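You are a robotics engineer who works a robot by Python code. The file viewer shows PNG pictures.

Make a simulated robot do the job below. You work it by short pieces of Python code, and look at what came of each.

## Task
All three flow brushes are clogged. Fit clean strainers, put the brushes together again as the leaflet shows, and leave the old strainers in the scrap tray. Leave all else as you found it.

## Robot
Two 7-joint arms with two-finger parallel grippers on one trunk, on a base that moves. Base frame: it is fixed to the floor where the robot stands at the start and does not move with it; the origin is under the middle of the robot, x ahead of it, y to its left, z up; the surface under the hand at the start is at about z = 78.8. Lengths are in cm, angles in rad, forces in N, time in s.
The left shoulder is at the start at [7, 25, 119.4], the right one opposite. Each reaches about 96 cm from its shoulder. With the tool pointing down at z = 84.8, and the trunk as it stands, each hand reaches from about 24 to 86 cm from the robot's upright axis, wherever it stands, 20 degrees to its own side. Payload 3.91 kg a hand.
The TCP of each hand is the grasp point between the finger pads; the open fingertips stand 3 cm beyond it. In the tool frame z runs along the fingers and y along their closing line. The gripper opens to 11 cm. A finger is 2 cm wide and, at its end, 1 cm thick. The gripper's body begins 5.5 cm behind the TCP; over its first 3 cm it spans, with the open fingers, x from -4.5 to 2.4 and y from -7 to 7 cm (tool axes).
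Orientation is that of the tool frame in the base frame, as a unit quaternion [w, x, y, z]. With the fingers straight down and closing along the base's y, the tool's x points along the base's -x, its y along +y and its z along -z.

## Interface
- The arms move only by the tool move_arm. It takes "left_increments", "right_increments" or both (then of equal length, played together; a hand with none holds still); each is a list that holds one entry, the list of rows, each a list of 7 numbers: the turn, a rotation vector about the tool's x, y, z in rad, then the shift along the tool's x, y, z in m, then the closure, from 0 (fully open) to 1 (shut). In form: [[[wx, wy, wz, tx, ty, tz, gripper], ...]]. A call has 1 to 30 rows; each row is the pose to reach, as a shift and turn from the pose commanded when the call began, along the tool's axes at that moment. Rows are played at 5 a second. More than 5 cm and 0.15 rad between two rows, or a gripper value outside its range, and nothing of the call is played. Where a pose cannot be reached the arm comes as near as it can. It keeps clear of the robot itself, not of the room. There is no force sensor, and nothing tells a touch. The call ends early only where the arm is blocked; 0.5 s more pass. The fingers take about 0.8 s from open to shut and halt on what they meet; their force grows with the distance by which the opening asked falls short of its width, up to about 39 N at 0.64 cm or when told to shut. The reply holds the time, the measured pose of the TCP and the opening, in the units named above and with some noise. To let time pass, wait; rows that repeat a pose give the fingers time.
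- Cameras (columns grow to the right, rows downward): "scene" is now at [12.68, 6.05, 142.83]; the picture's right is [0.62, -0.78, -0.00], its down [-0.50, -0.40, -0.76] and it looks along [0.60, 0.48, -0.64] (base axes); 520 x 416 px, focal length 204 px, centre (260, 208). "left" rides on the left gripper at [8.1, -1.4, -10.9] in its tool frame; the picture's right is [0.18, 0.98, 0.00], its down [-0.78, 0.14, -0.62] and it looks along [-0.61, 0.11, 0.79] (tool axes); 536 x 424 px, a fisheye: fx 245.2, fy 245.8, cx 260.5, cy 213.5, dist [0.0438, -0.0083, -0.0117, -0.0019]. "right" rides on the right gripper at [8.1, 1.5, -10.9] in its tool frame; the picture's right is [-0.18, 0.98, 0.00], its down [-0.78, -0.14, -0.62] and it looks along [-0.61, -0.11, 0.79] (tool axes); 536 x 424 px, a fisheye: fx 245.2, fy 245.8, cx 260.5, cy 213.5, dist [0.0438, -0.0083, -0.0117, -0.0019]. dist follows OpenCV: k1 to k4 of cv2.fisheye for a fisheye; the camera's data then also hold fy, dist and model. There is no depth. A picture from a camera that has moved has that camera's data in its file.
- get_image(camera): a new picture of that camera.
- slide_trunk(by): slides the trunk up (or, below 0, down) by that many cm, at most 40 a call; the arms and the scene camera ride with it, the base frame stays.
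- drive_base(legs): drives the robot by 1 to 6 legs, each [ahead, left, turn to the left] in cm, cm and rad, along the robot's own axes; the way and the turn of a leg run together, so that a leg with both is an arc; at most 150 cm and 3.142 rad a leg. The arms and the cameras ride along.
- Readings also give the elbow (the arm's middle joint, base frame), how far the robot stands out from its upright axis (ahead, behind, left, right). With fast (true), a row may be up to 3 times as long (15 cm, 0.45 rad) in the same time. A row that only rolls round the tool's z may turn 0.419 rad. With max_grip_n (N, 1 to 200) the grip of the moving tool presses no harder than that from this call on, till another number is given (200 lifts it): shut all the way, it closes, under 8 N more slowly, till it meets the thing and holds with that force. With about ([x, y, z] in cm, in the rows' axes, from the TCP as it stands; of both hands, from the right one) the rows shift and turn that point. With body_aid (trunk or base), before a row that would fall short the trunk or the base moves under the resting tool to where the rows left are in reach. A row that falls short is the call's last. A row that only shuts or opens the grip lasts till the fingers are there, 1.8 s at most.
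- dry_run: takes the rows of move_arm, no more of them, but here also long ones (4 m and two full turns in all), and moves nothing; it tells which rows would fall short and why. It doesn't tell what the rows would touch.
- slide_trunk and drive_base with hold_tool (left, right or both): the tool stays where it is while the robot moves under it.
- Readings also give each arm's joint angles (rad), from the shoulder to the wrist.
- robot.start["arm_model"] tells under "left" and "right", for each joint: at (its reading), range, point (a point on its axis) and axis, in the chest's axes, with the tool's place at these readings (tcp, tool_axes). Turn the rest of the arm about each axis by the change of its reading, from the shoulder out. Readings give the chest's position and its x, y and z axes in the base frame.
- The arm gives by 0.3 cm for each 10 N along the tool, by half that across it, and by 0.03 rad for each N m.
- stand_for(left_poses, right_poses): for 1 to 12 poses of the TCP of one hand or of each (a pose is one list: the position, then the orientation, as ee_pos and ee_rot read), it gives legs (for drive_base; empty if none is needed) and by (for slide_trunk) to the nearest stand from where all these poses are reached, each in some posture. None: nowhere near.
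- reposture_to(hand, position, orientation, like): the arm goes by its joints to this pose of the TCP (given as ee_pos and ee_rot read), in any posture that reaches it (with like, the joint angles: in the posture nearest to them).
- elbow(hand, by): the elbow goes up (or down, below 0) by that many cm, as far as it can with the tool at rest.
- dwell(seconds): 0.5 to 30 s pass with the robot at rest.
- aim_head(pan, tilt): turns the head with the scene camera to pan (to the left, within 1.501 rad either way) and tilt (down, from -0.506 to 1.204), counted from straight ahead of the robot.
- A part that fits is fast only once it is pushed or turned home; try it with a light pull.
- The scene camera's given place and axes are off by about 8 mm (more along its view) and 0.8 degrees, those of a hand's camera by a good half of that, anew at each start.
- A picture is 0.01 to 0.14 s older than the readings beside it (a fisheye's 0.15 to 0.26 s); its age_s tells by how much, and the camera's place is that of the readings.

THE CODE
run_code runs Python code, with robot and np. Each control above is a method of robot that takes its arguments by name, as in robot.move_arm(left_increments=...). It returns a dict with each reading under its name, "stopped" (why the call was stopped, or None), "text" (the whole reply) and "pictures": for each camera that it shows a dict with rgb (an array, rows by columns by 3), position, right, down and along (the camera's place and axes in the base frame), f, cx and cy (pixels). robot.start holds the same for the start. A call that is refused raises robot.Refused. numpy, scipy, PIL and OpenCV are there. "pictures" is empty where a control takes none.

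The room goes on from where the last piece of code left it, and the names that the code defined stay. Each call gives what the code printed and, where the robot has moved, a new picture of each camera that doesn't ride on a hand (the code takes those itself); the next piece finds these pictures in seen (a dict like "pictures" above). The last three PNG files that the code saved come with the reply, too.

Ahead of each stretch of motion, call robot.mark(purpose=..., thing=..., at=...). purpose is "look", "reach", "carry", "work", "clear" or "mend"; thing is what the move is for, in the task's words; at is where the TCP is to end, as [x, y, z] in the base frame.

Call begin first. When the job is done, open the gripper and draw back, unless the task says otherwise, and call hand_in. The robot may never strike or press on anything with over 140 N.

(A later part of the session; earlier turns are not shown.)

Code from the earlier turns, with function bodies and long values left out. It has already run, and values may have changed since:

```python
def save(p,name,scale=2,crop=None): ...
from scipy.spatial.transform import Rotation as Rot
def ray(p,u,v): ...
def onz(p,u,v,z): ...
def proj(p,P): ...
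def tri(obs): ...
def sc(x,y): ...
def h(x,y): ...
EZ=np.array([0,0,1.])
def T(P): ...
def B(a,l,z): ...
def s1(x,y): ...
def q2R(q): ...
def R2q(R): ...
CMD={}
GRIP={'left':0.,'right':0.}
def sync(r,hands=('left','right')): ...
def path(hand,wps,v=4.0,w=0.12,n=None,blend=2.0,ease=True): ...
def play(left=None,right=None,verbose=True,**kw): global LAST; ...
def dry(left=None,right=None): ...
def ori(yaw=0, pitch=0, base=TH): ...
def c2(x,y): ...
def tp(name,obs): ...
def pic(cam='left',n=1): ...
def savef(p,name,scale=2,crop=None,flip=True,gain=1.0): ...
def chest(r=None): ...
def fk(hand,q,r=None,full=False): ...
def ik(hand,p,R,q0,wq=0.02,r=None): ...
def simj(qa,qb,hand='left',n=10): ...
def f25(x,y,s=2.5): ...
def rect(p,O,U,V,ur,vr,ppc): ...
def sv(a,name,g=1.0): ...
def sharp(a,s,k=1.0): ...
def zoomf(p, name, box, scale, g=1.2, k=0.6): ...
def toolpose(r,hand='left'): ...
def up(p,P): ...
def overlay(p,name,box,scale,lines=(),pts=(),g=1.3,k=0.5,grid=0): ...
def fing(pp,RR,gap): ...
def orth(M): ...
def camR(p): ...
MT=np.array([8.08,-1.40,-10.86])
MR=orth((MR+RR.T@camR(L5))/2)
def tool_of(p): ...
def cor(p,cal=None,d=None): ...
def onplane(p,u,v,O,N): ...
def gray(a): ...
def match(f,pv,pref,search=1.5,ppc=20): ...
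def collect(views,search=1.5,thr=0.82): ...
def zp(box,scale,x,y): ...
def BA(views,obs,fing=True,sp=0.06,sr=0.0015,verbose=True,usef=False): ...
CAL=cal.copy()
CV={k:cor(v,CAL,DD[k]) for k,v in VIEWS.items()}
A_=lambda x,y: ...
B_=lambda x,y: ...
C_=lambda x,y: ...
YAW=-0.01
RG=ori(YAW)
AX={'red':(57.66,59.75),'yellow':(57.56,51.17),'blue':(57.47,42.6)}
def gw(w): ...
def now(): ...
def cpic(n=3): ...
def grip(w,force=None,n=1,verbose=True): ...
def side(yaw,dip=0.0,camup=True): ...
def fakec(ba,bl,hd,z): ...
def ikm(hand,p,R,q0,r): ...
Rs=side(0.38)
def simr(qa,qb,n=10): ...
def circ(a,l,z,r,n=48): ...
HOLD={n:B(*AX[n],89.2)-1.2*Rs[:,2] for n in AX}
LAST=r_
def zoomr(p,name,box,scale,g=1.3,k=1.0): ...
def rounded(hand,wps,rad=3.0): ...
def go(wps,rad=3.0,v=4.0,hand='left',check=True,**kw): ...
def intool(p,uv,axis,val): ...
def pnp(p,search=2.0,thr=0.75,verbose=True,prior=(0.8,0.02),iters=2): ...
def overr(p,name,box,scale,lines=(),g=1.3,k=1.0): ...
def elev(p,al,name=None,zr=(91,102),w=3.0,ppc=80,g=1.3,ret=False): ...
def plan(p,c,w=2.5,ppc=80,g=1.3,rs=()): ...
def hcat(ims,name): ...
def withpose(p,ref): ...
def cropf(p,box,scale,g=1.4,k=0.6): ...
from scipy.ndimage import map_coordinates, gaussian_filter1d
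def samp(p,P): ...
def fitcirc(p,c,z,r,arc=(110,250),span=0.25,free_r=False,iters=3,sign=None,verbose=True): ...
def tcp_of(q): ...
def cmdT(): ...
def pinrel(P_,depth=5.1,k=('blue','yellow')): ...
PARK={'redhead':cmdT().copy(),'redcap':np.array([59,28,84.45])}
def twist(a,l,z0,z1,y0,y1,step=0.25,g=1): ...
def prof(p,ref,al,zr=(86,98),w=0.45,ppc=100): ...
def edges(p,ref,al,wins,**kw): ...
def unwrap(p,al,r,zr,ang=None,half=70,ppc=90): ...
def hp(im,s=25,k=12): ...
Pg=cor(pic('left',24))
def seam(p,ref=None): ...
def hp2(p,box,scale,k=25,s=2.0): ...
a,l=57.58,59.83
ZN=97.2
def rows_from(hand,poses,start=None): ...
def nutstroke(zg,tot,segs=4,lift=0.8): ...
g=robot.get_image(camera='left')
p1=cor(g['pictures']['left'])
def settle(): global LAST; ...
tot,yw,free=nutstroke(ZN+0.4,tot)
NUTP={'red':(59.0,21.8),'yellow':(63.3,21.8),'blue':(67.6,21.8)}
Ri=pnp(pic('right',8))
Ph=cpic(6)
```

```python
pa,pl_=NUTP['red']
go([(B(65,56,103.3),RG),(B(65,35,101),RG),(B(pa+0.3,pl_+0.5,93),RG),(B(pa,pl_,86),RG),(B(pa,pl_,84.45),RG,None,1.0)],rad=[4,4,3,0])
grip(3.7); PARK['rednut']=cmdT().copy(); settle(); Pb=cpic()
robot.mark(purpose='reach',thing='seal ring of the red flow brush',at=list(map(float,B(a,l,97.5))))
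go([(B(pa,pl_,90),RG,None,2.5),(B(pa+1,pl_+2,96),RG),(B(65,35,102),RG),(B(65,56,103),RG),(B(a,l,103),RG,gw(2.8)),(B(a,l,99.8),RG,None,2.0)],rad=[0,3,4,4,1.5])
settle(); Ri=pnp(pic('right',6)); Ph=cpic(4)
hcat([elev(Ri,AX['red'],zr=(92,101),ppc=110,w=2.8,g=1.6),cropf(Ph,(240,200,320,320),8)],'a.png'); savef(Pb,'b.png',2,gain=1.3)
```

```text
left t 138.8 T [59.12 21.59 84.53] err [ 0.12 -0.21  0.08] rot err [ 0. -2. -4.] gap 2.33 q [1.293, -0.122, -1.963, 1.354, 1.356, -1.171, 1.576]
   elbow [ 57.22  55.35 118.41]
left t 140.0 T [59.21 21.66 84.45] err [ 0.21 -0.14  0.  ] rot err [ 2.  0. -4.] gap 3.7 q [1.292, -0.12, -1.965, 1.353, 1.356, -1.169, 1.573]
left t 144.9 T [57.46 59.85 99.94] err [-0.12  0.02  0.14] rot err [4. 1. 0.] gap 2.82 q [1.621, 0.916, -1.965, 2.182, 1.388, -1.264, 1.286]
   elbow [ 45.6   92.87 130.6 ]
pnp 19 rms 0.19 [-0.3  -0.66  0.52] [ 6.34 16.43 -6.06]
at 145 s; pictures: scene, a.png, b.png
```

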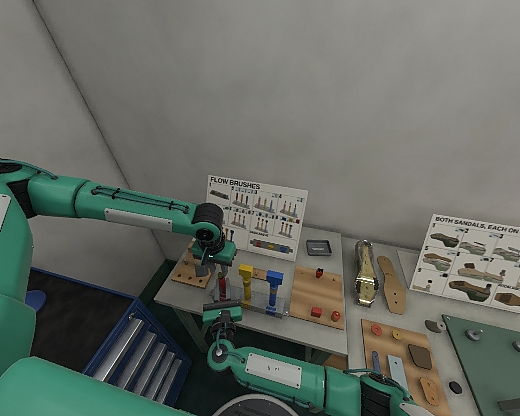

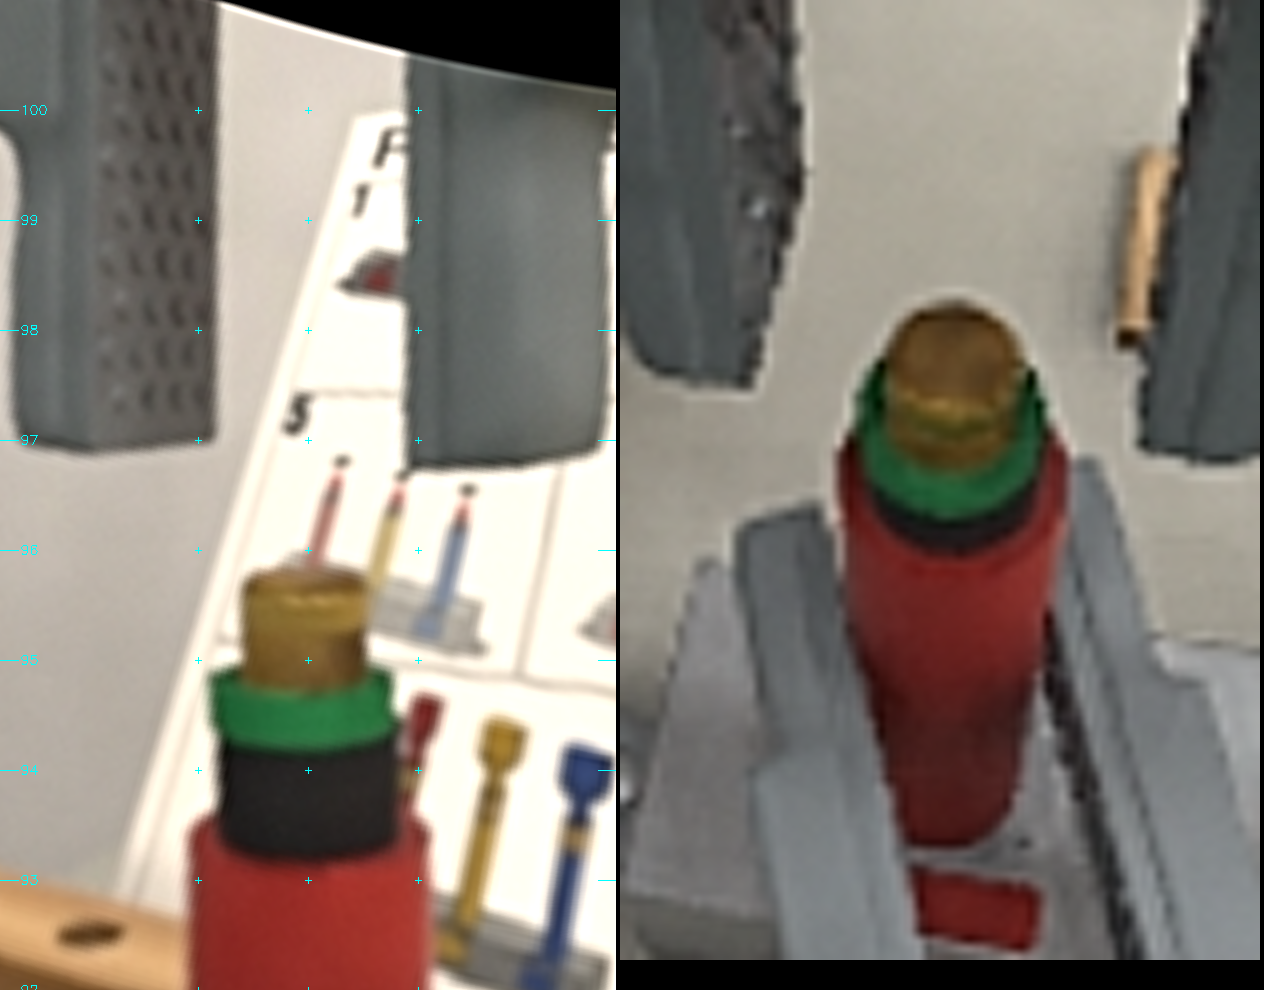

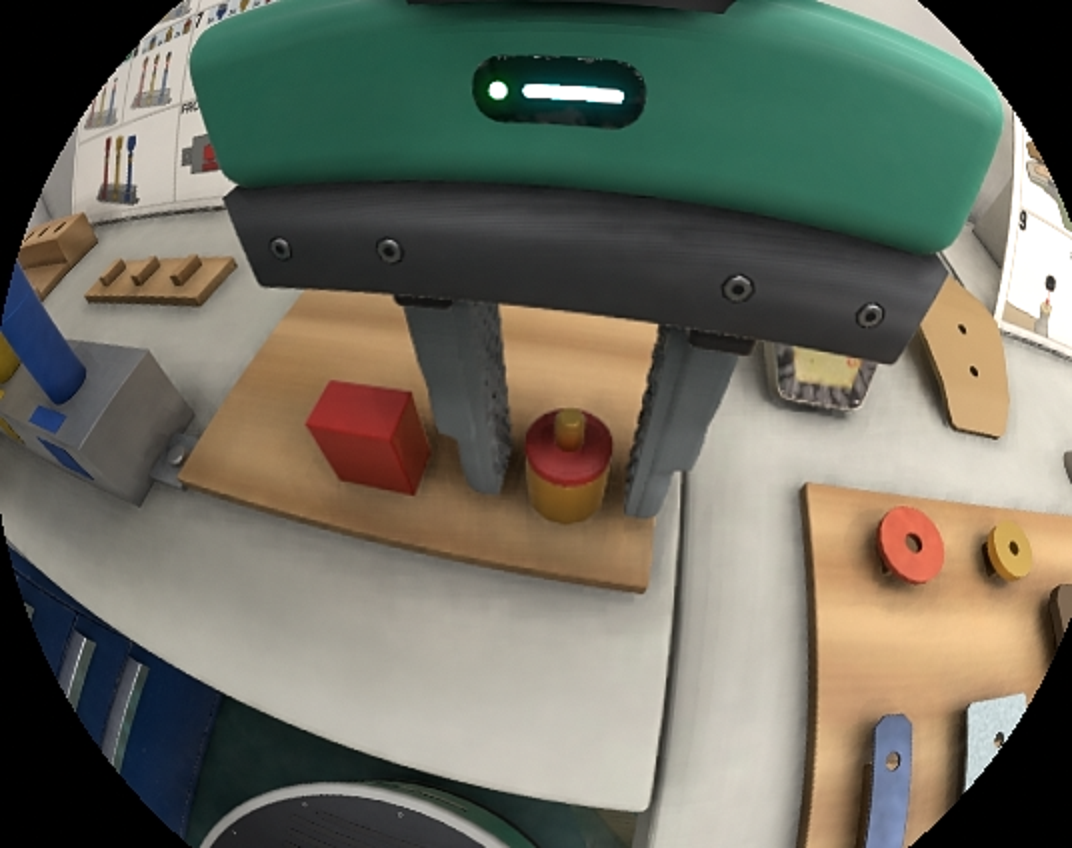

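```python
def setz(p,z):
    """copy of a left picture with its height set so that the TCP is at z"""
    q=dict(p); q['position']=np.array(p['position'])+EZ*(z-tcp_of(p)[2]); return q
def level(p,R=None):
    """left picture posed with the commanded orientation (the reading's turn is noisier than the hand)"""
    R=CMD['left'][1] if R is None else R; t=CMD['left'][0]; q=dict(p)
    Rc=R@Rot.from_rotvec(CAL[3:6]).as_matrix()@MR; q['position']=t+R@(MT+CAL[:3]); q['right'],q['down'],q['along']=Rc.T; return q
Pq_=setz(level(Ph),99.9); t5=tcp_of(Pq_)
cs_,r_s=fitcirc(Pq_,t5,95.65,0.55,arc=[(-85,85)],free_r=True); cr,_=fitcirc(Pq_,t5,94.42,0.82,arc=[(120,240)],sign=(0,-1,0))
print('strainer - tcp',cs_-t5[:2],'ring - tcp',cr-t5[:2])
c=cmdT(); c[:2]+=((cs_+cr)/2-t5[:2])*0.7
go([(B(c[0],c[1],97.42),RG,gw(2.6))],v=1.0)
settle(); Ri=pnp(pic('right',6)); Ph=cpic(4)
hcat([elev(Ri,AX['red'],zr=(92,99),ppc=130,w=2.6,g=1.6),cropf(Ph,(240,200,320,300),8)],'a.png')
```

```text
circle [57.72 59.9 ] z 95.65 r 0.649 rms 0.015
circle [57.75 59.92] z 94.42 r 0.820 rms 0.008
strainer - tcp [0.14 0.07] ring - tcp [0.17 0.09]
left t 146.9 T [57.61 59.88 97.37] err [-0.08 -0.01 -0.05] rot err [1. 6. 0.] gap 2.62 q [1.574, 0.902, -1.979, 2.152, 1.342, -1.234, 1.286]
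   elbow [ 45.99  92.78 129.35]
pnp 18 rms 0.19 [-0.31 -0.61  0.51] [ 6.14 16.03 -7.14]
at 147 s; pictures: scene, a.png
```

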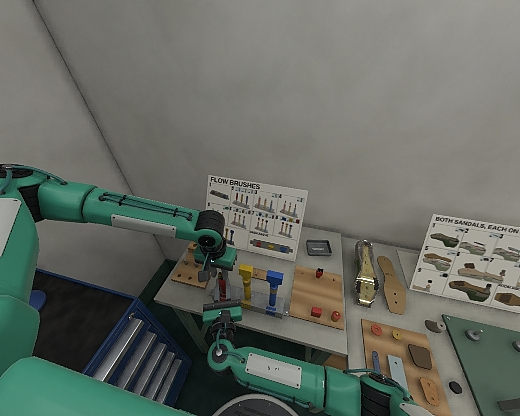

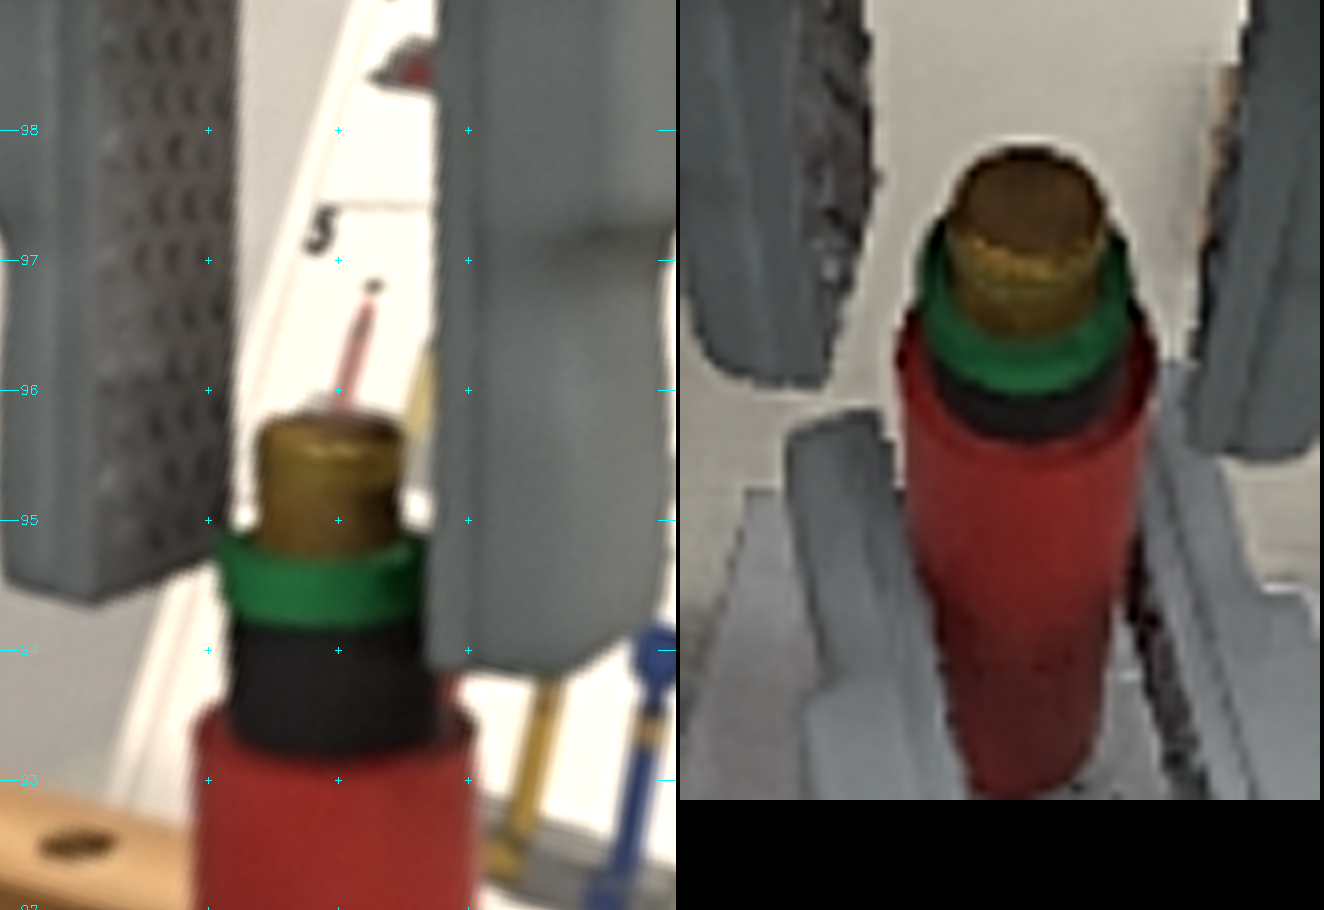

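```python
c=cmdT(); ZR=97.52
play(left=[(B(c[0],c[1],ZR),RG,gw(2.2))]+[(B(c[0],c[1],ZR),RG,1)]*5,max_grip_n=12)
settle(); Ra_=pnp(pic('right',4)); Pa=cpic()
RINGP={'red':(62.8,79.5),'yellow':(62.8,75.1),'blue':(62.8,70.9)}
robot.mark(purpose='carry',thing='seal ring of the red flow brush',at=list(map(float,B(*RINGP['red'],84.55))))
go([(B(c[0],c[1],ZR+2.0),RG)],v=0.5)
settle(); Ri=pnp(pic('right',4)); Ph=cpic(4)
hcat([elev(Ra_,AX['red'],zr=(92,99),ppc=110,w=2.4,g=1.6),elev(Ri,AX['red'],zr=(92,99),ppc=110,w=2.4,g=1.6)],'a.png')
hcat([cropf(p_,(240,200,320,300),8) for p_ in (Pa,Ph)],'b.png')
```

```text
left t 149.7 T [57.67 59.78 97.6 ] err [-0.02 -0.1   0.08] rot err [ 3.  5. -2.] gap 1.59 q [1.576, 0.904, -1.976, 2.152, 1.346, -1.234, 1.285]
pnp 20 rms 0.20 [-0.31 -0.64  0.48] [ 7.14 15.62 -6.49]
left t 151.7 T [57.75 59.83 99.51] err [ 0.06 -0.06 -0.01] rot err [ 2.  2. -4.] gap 1.59 q [1.606, 0.915, -1.951, 2.169, 1.386, -1.267, 1.278]
   elbow [ 45.59  92.85 130.01]
pnp 20 rms 0.19 [-0.3  -0.63  0.5 ] [ 6.57 15.93 -6.7 ]
at 152 s; pictures: scene, a.png, b.png
```

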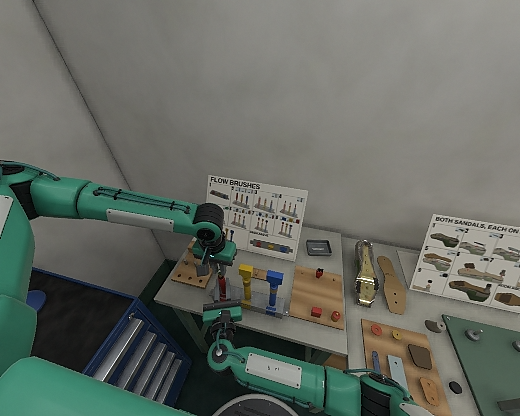

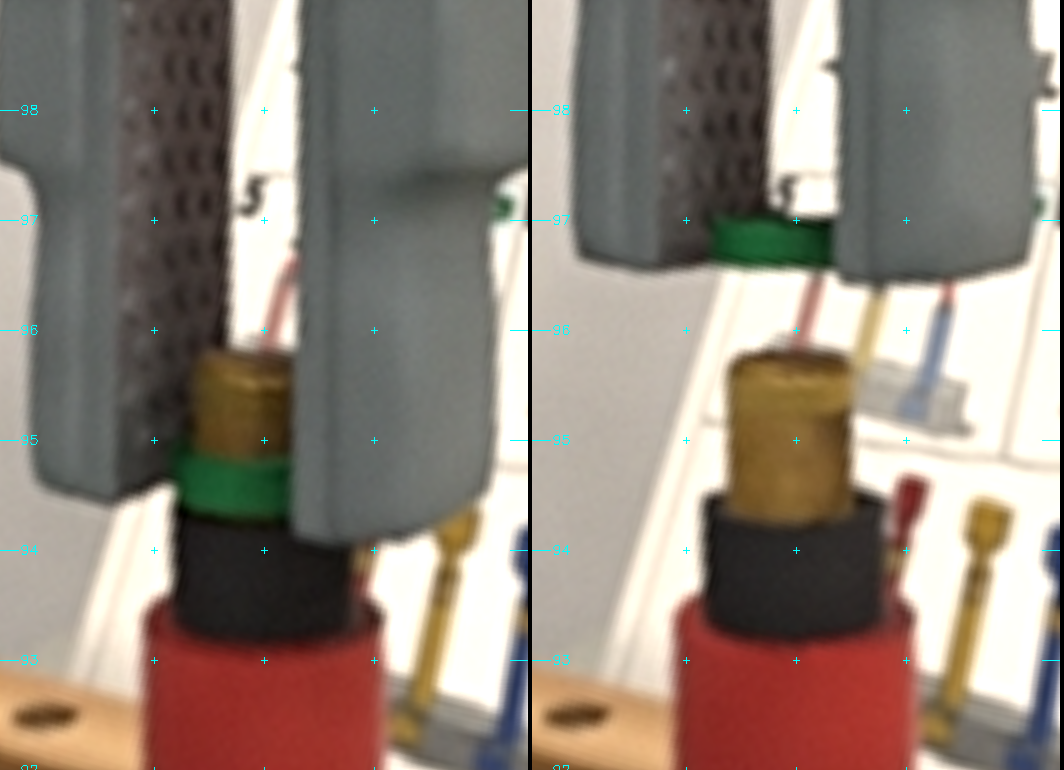

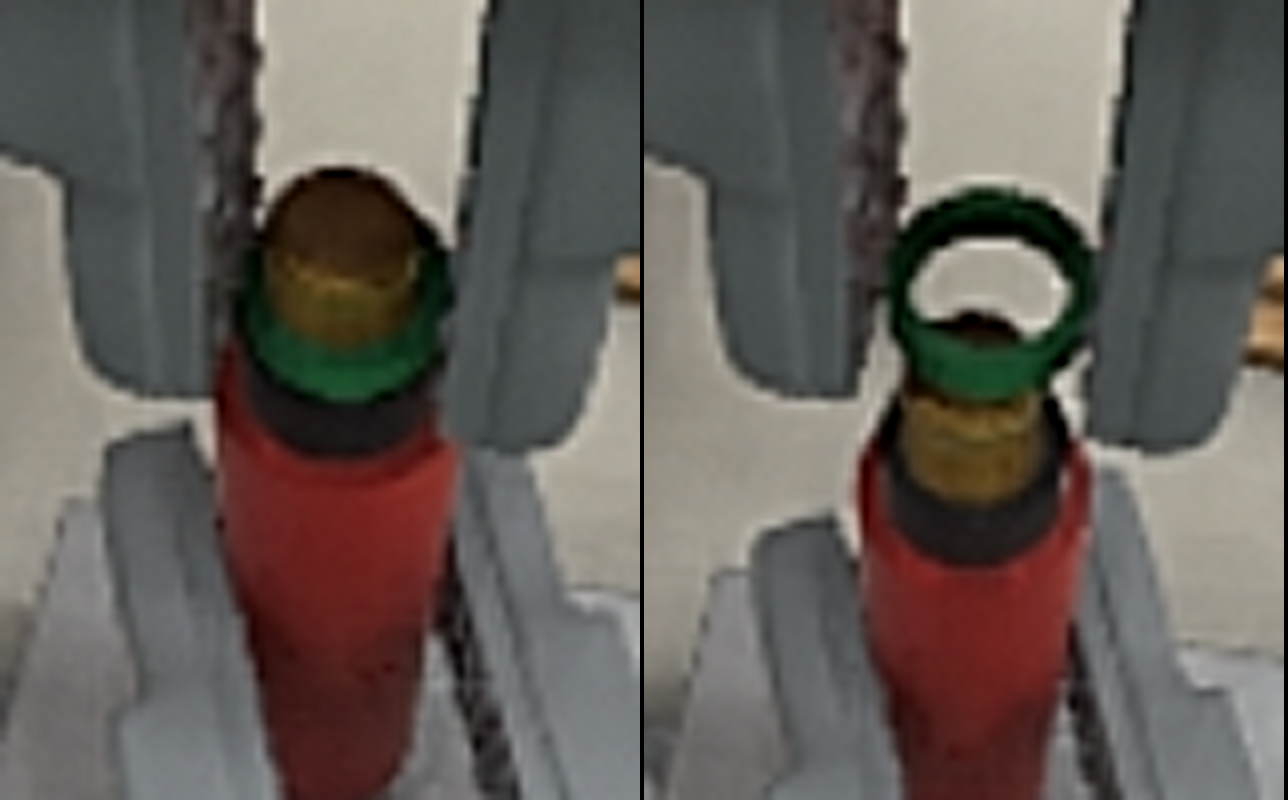

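```python
pa,pl_=RINGP['red']
go([(B(c[0],c[1],100.3),RG),(B(60,71,99),RG),(B(pa,pl_,92),RG),(B(pa,pl_,86),RG,None,3.0)],rad=[0.5,4,3])
settle(); P7=cpic(6); savef(P7,'a.png',2.5,gain=1.3)
```

```text
left t 154.4 T [62.53 79.23 86.27] err [-0.27 -0.27  0.27] rot err [-2. -0.  0.] gap 1.59 q [1.435, 1.131, -2.066, 1.773, 1.354, -0.983, 0.724]
   elbow [ 38.44  97.8  126.43]
at 155 s; pictures: scene, a.png
```

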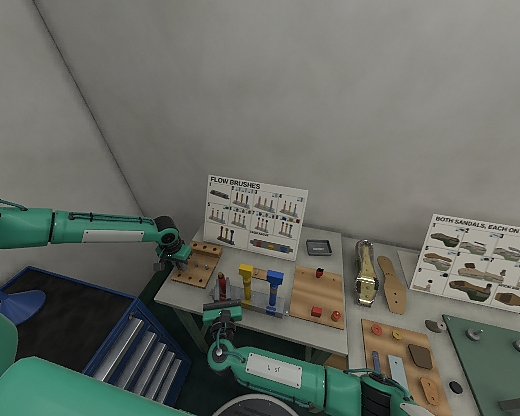

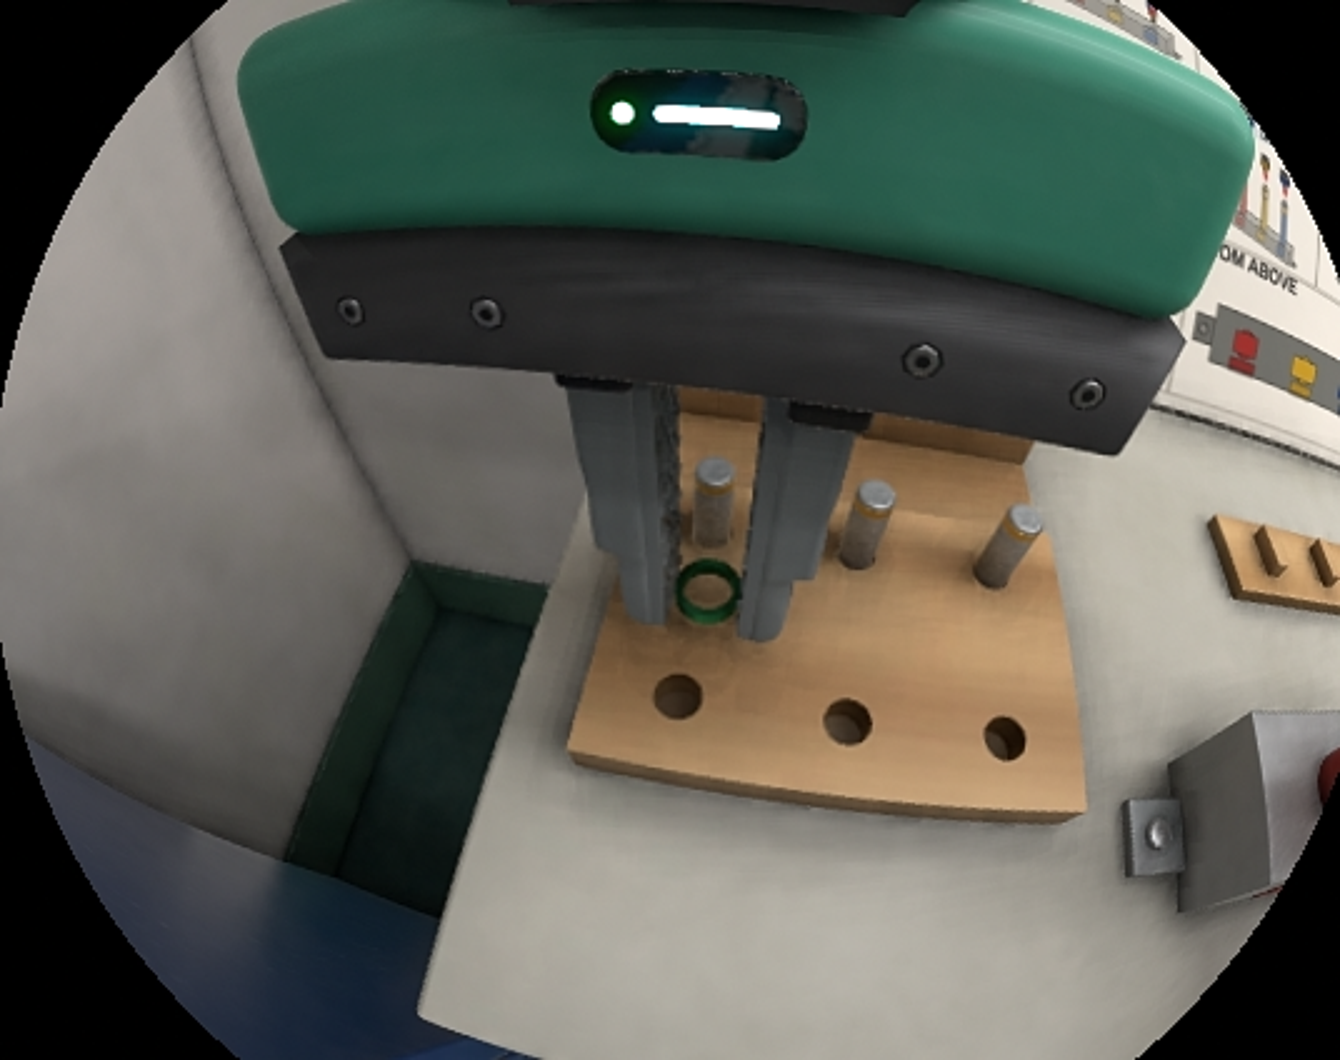

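```python
print('reading',T(LAST['left_ee_pos']),'cam',tcp_of(P7))
Pl=level(P7)
hs=[fitcirc(Pl,T(onz(Pl,*f25(*q),81.44)),81.44,0.64,arc=(0,355),sign=(1,1,1),free_r=True)[0] for q in [(678,696),(847,722),(1004,738)]]
sp=np.linalg.norm(hs[0]-hs[2]); camz=Pl['position'][2]; print('spacing',sp,'plate z in commanded terms',camz-(camz-81.44)*9.0/sp)
for nm,q,q2,q3 in (('s1',(715,470),(406,381),(431,599)),('s2',(876,492),(588,452),(489,611)),('s3',(1026,517),(789,524),(555,627))):
    tp(nm,[(P7,*f25(*q)),(CV['L3'],*zp((85,270),9,*q2)),(CV['L7'],*f25(*q3))])
```

```text
reading [62.54 79.21 86.32] cam [62.47 79.15 86.34]
circle [60.63 79.89] z 81.44 r 0.634 rms 0.006
circle [60.58 75.45] z 81.44 r 0.641 rms 0.008
circle [60.52 71.  ] z 81.44 r 0.635 rms 0.006
spacing 8.888186009431012 plate z in commanded terms 81.25220788388987
s1 [65.78 79.48 84.39] [0.07 0.13 0.11]
s2 [65.77 75.05 84.38] [0.08 0.11 0.03]
s3 [65.67 70.53 84.33] [0.11 0.06 0.06]
at 155 s; pictures: none, as the robot has not moved
```

```python
go([(B(pa,pl_,84.2),RG)],v=0.7)
grip(2.6); PARK['redring']=cmdT().copy(); settle(); Pb=cpic(); print(T(LAST['left_ee_pos']))
a,l=57.69,59.88
robot.mark(purpose='reach',thing='old strainer of the red flow brush',at=list(map(float,B(a,l,97.7))))
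go([(B(pa,pl_,88),RG,None,2.0),(B(pa-0.5,pl_-1,95),RG),(B(59.5,68,101),RG),(B(a,l,101.3),RG,gw(2.2)),(B(a,l,97.7),RG,None,1.5)],rad=[0,3,3,1])
settle(); Ri=pnp(pic('right',4)); Ph=cpic(4)
hcat([elev(Ri,AX['red'],zr=(92,99),ppc=110,w=2.4,g=1.6),cropf(Ph,(240,200,320,300),7)],'a.png'); hcat([cropf(Pb,(220,170,340,300),7)],'b.png')
```

```text
left t 156.0 T [62.9  79.36 84.59] err [ 0.1  -0.14  0.39] rot err [-4. -3. -4.] gap 1.59 q [1.4, 1.108, -2.065, 1.735, 1.347, -0.951, 0.721]
   elbow [ 38.83  97.45 125.53]
left t 156.6 T [62.86 79.34 84.59] err [ 0.06 -0.16  0.39] rot err [-4. -3. -4.] gap 2.55 q [1.4, 1.11, -2.065, 1.737, 1.347, -0.951, 0.721]
[62.86 79.34 84.59]
left t 160.2 T [57.7  59.56 97.85] err [ 0.01 -0.32  0.15] rot err [-5.  5. -4.] gap 2.29 q [1.583, 0.894, -1.976, 2.152, 1.354, -1.244, 1.293]
   elbow [ 46.35  92.35 129.46]
pnp 19 rms 0.20 [-0.3  -0.64  0.51] [ 6.42 16.32 -6.4 ]
at 161 s; pictures: scene, a.png, b.png
```

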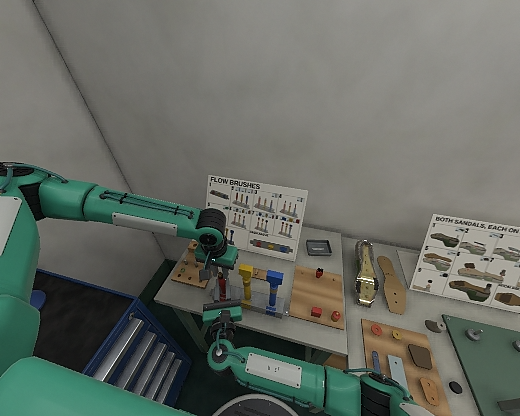

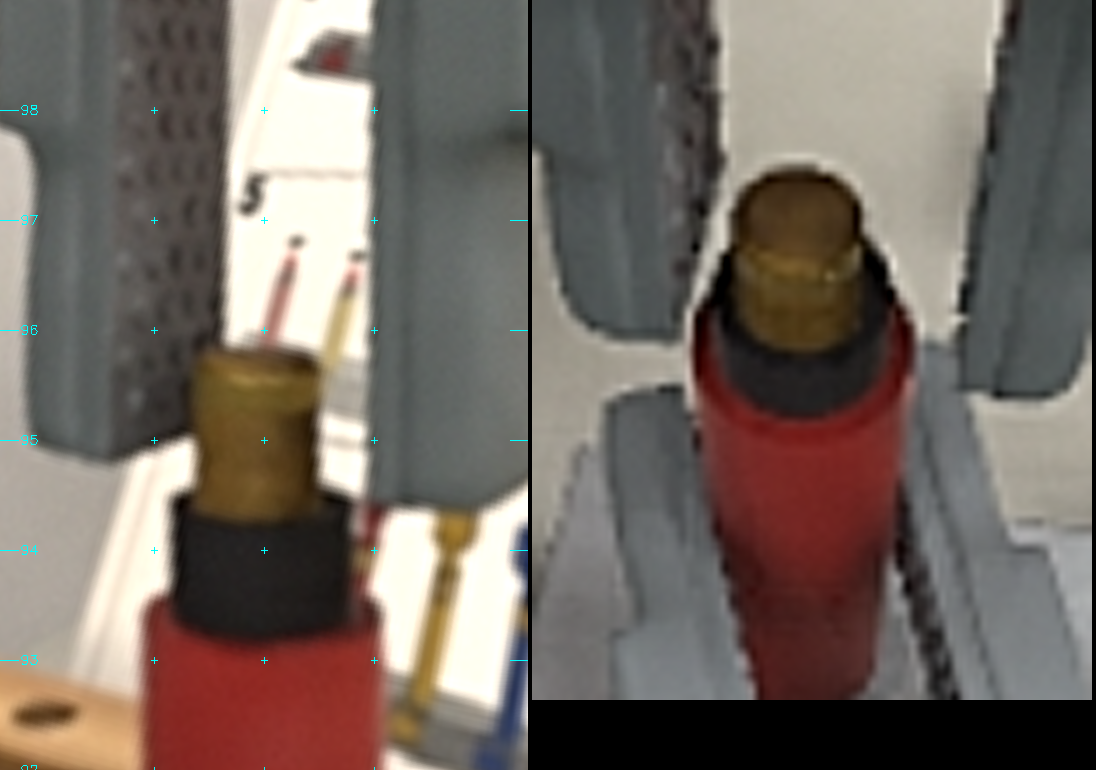

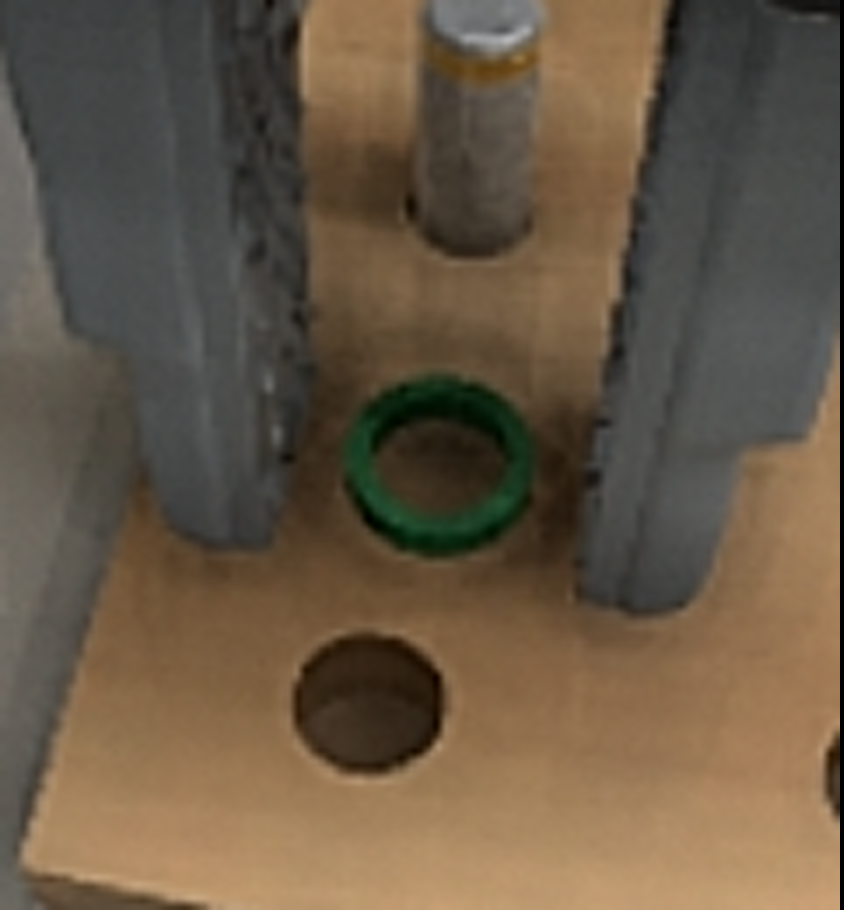

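```python
c=cmdT(); c[1]+=0.2
play(left=[(B(*c),RG,gw(2.0)),(B(*c),RG,gw(1.6))]+[(B(*c),RG,1)]*4,max_grip_n=15)
TRAY=(86.6,27.8)
robot.mark(purpose='carry',thing='old strainer of the red flow brush',at=list(map(float,B(*TRAY,86))))
go([(B(c[0],c[1],99.2),RG,None,0.5),(B(c[0],c[1],102.3),RG,None,1.2)],rad=0)
settle(); Ri=pnp(pic('right',4)); Ph=cpic(4)
hcat([elev(Ri,AX['red'],zr=(92,101),ppc=100,w=2.4,g=1.6),cropf(Ph,(240,200,320,320),7.5)],'a.png')
```

```text
left t 162.4 T [57.71 59.71 97.85] err [ 0.02 -0.37  0.15] rot err [-3.  4. -2.] gap 1.01 q [1.583, 0.902, -1.974, 2.154, 1.353, -1.243, 1.285]
left t 164.6 T [ 57.66  59.82 102.24] err [-0.03 -0.26 -0.06] rot err [-3.  4. -2.] gap 1.01 q [1.649, 0.93, -1.92, 2.192, 1.442, -1.314, 1.269]
   elbow [ 45.35  93.65 131.08]
pnp 23 rms 0.19 [-0.32 -0.64  0.48] [ 7.19 15.66 -6.82]
at 165 s; pictures: scene, a.png
```

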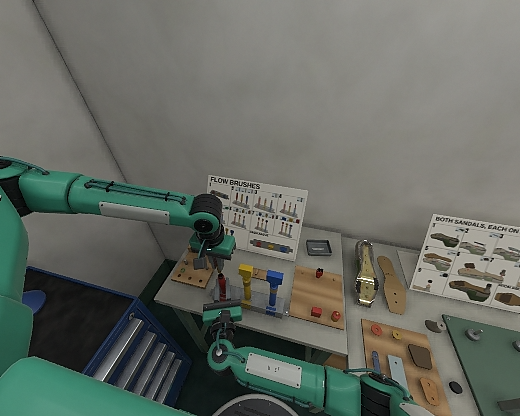

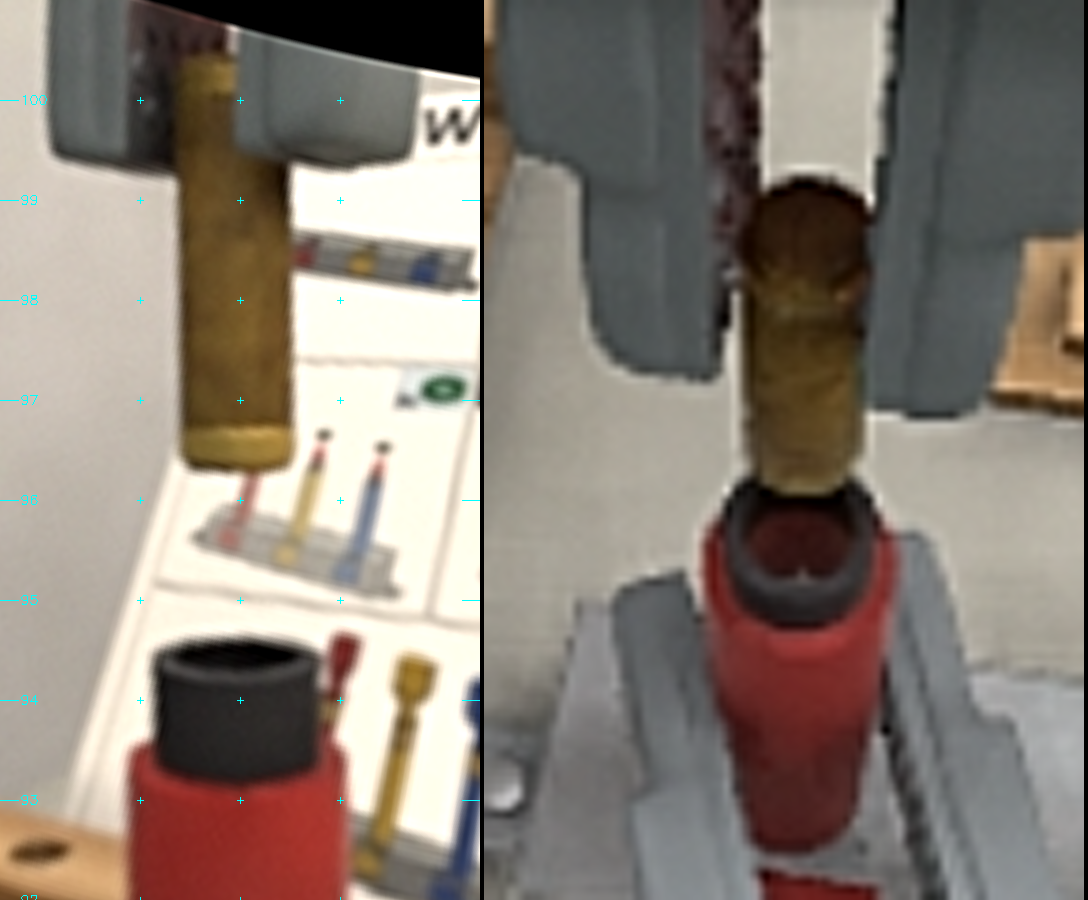

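```python
print(LAST['robot x, y, heading'],T(LAST['chest position']))
for pt in (0.2,0.3,0.4,0.5):
    Rt=ori(-0.25,pt); tip=B(87.8,26.8,80.7); tcp=tip-6*Rt[:,2]
    wps=[(B(63,58,103.5),RG),(B(74,33,102),ori(-0.15,pt*0.6)),(tcp+B(-2,0,8),Rt),(tcp,Rt)]
    pl=path('left',rounded('left',wps,4)); print(pt,T(tcp),end=' '); dry(left=pl)
    q,e=ik('left',tcp,Rt,np.array([1.35,-0.04,-1.87,1.1,1.5,-1.2,1.2])); print('    ',q,e,T(fk('left',q,full=True)[2][3]))
```

```text
[-0.66, 39.4, 0.338] [ 12.7   37.87 129.89]
0.2 [86.65 27.09 86.58] every row is in reach
     [ 1.25 -0.28 -1.84  0.38  1.51 -1.05  0.5 ] 0.00010769495950104413 [ 55.28  49.23 117.66]
0.3 [86.08 27.24 86.43] every row is in reach
     [ 1.29 -0.18 -1.9   0.64  1.41 -0.95  0.72] 3.656639500703366e-05 [ 56.83  53.38 118.48]
0.4 [85.54 27.38 86.23] every row is in reach
     [ 1.31 -0.12 -1.96  0.8   1.29 -0.86  0.9 ] 1.6507041655076476e-05 [ 57.52  55.66 119.17]
0.5 [85.01 27.51 85.97] every row is in reach
     [ 1.33 -0.08 -2.01  0.91  1.13 -0.79  1.09] 9.93008118442256e-06 [ 57.87  57.2  119.51]
at 165 s; pictures: scene
```

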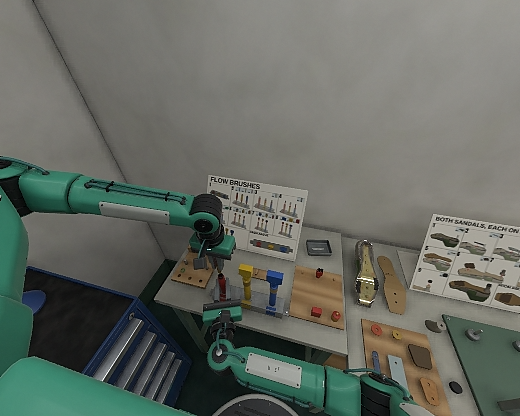

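```python
RT=ori(-0.1,0.42); tip=B(88,26.3,80.8); tcpT=tip-6*RT[:,2]; print(T(tcpT))
go([(B(63,58,103.5),RG),(B(73,31,102),ori(-0.06,0.25)),(tcpT+B(-2,0,8),RT),(tcpT+B(-0.3,0,2.5),RT,None,3.0)],rad=4)
settle(); P8=cpic(4); savef(P8,'a.png',2.5,gain=1.3)
```

```text
[85.57 26.54 86.28]
left t 169.3 T [85.39 26.39 88.54] err [ 0.12 -0.15 -0.24] rot err [-3.  4. -1.] gap 1.01 q [1.34, -0.129, -1.922, 0.848, 1.199, -0.96, 1.119]
   elbow [ 57.58  55.19 120.29]
at 170 s; pictures: scene, a.png
```

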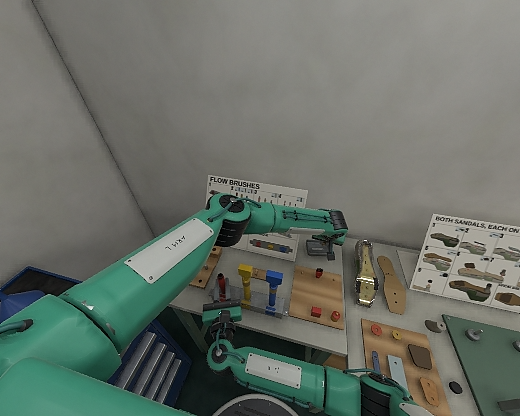

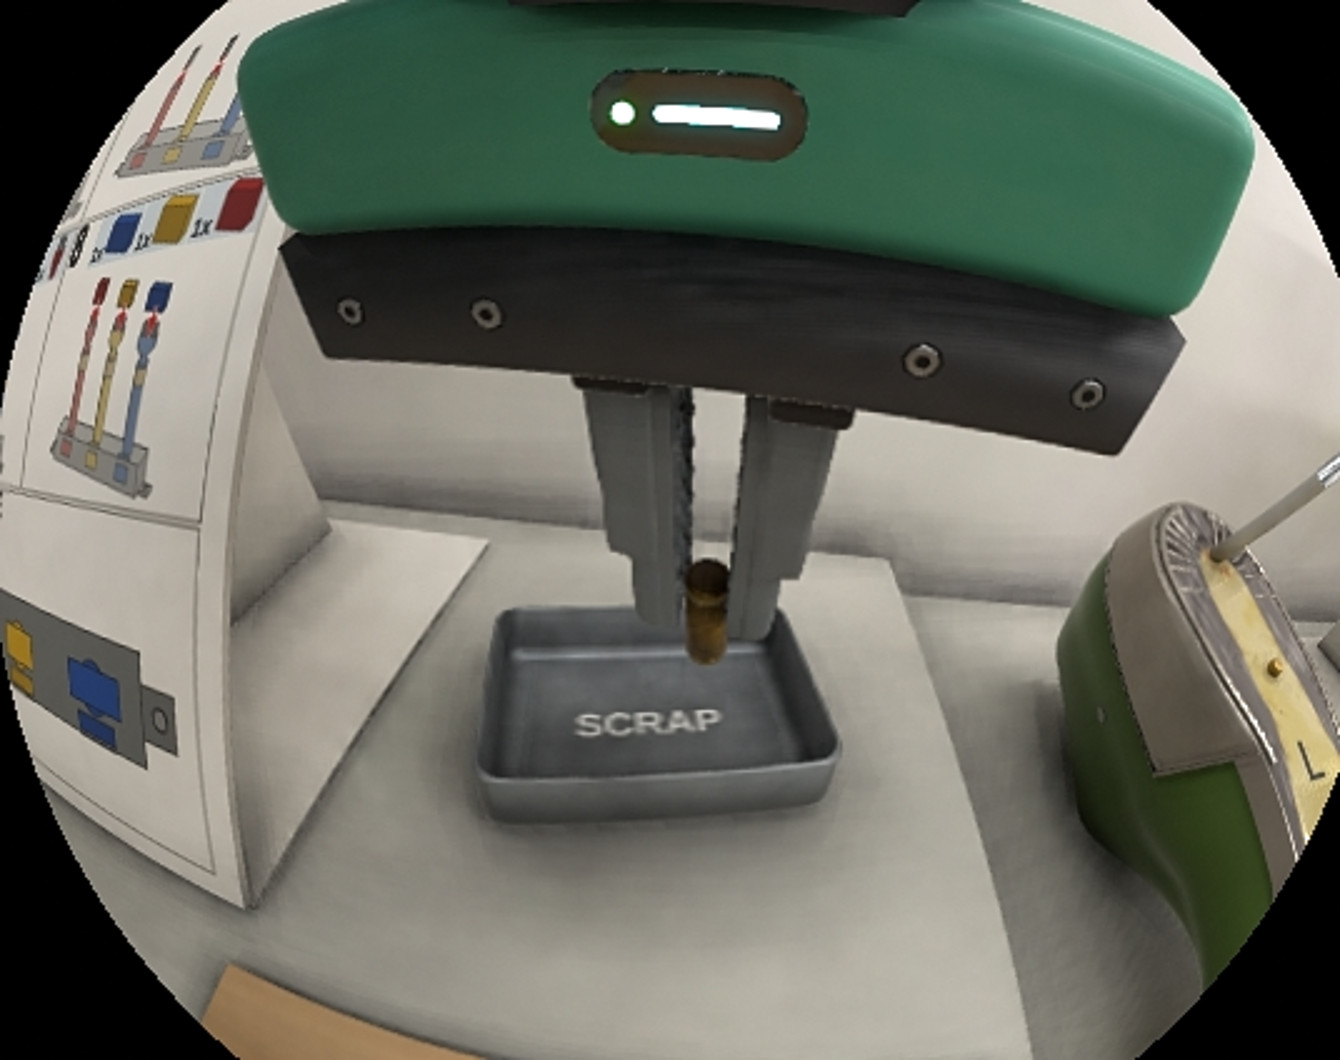

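```python
print([T(onz(P8,*f25(*q),82.1)) for q in [(480,778),(838,755),(780,606),(502,608)]])
tip=B(89.0,26.3,80.9); tcpT=tip-6*RT[:,2]
go([(tcpT,RT)],v=1.5)
grip(2.2); settle(); P9=cpic(); hcat([cropf(P9,(180,200,360,340),5)],'a.png')
```

```text
[array([82.98, 31.46, 82.1 ]), array([85.04, 22.17, 82.1 ]), array([91.91, 23.41, 82.1 ]), array([90.1 , 33.08, 82.1 ])]
left t 170.9 T [86.55 26.49 86.29] err [-0.02 -0.05 -0.09] rot err [-0.  6.  3.] gap 1.01 q [1.285, -0.175, -1.909, 0.71, 1.21, -0.923, 1.033]
   elbow [ 56.66  53.27 117.89]
left t 171.6 T [86.59 26.45 86.31] err [ 0.02 -0.1  -0.07] rot err [-4.  3.  1.] gap 2.23 q [1.285, -0.176, -1.909, 0.709, 1.206, -0.923, 1.037]
at 172 s; pictures: scene, a.png
```

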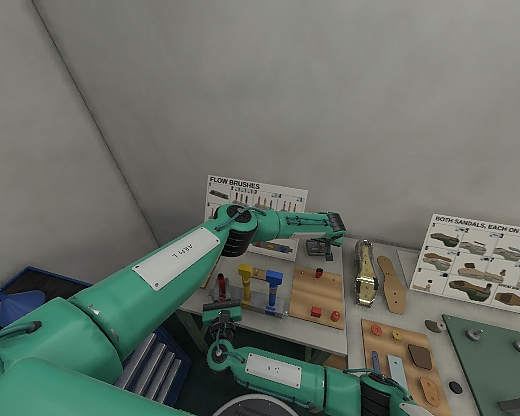

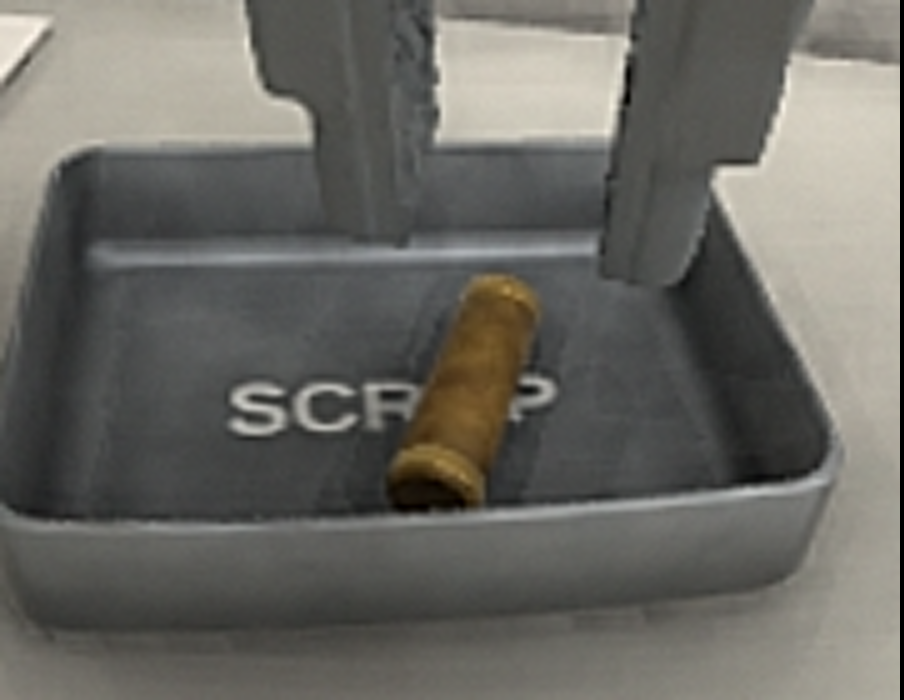

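```python
R_hold=Ri; print('right err',T(np.array(LAST['right_ee_pos'])-CMD['right'][0]))
def both(wl,wr,radl=4,radr=2,vl=4.0,vr=3.0,delay_r=0,**kw):
    pl=path('left',rounded('left',wl,radl),v=vl); pr=path('right',rounded('right',wr,radr),v=vr)
    pr=[(CMD['right'][0],CMD['right'][1],wr[0][2] if len(wr[0])>2 and wr[0][2] is not None else GRIP['right'])]*(2+delay_r)+pr
    n=max(len(pl),len(pr)); pl+=[pl[-1]]*(n-len(pl)); pr+=[pr[-1]]*(n-len(pr))
    k=max(1,int(np.ceil(n/29))); r=robot.dry_run(left_increments=[rows_from('left',pl[::k]+[pl[-1]])],right_increments=[rows_from('right',pr[::k]+[pr[-1]])])
    if 'every row is in reach' not in r['text']: print(r['text']); raise RuntimeError('not in reach')
    r=play(left=pl,right=pr,**kw)
    if r['stopped']: raise RuntimeError('stopped')
    print('   elbows',T(r['left_elbow']),T(r['right_elbow']))
zs=Rs[:,2]; a,l=AX['yellow']
robot.mark(purpose='reach',thing='barrel and cap of the yellow flow brush',at=list(map(float,B(a,l,102.7))))
GRIP['right']=gw(4)
both([(tcpT+B(-2,0,8),RT),(B(73,31,103),ori(-0.06,0.25)),(B(62,46,108),RG,gw(5.5)),(B(a,l,108),RG),(B(a,l,106),RG,None,2.0)],
     [(HOLD['red']-6.5*zs,Rs,gw(4)),(HOLD['yellow']-6.5*zs,Rs),(HOLD['yellow'],Rs,None,2.0)],radl=[4,4,3,1.5],radr=1.2)
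settle(); Ri=pnp(pic('right',4)); Ph=cpic(4)
def lat(p,z,al,w=2.0):
    """left and right edge (cm, across the view) of a coloured upright body at height z"""
    c=B(al[0],al[1],z); n=c-np.array(p['position']); n[2]=0; n/=np.linalg.norm(n); Uu=np.cross(n,EZ)
    im=rect(p,c+EZ*0.15,Uu,-EZ,(-w,w),(0,0.3),100).mean(0); g=np.linalg.norm(gaussian_filter1d(im,3,axis=0,order=1),axis=1); u=np.arange(len(g))/100-w
    return u,g
def edges2(p,z,al,r,span=0.45,c0=0.0):
    u,g=lat(p,z,al); out=[]
    for s_ in (-1,1):
        m=np.abs(u-c0-s_*r)<span; w=np.maximum(0,g[m]-0.6*g[m].max()); out.append((u[m]*w).sum()/w.sum())
    return np.array(out)
q=dict(R_hold); q['rgb']=Ri['rgb']
print('held red',edges2(R_hold,91.8,AX['red'],1.07),'yellow now',edges2(q,91.8,AX['red'],1.07))
savef(Ri,'a.png',2,flip=False,gain=1.2); hcat([cropf(Ph,(200,190,380,400),4.5)],'b.png')
```

```text
right err [-0.1 -0.1  0. ]
left t 176.0 T [ 57.43  51.04 106.05] err [-0.13 -0.13  0.05] rot err [-1.  4. -2.] gap 5.54 q [1.684, 0.703, -1.841, 2.168, 1.532, -1.361, 1.457]
right t 176.0 T [56.59 50.61 89.06] err [ 0.14 -0.12 -0.14] rot err [ 3.  3. -4.] gap 3.96 q [0.482, 0.192, -1.618, 1.67, -1.145, -1.182, -1.463]
   elbows [ 51.44  86.7  133.39] [37.16  6.93 94.54]
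pnp 19 rms 0.56 [-0.4  -0.39  0.53] [  4.66  11.99 -10.2 ]
held red [-1.1   1.07] yellow now [-1.24  0.97]
at 177 s; pictures: scene, a.png, b.png
```

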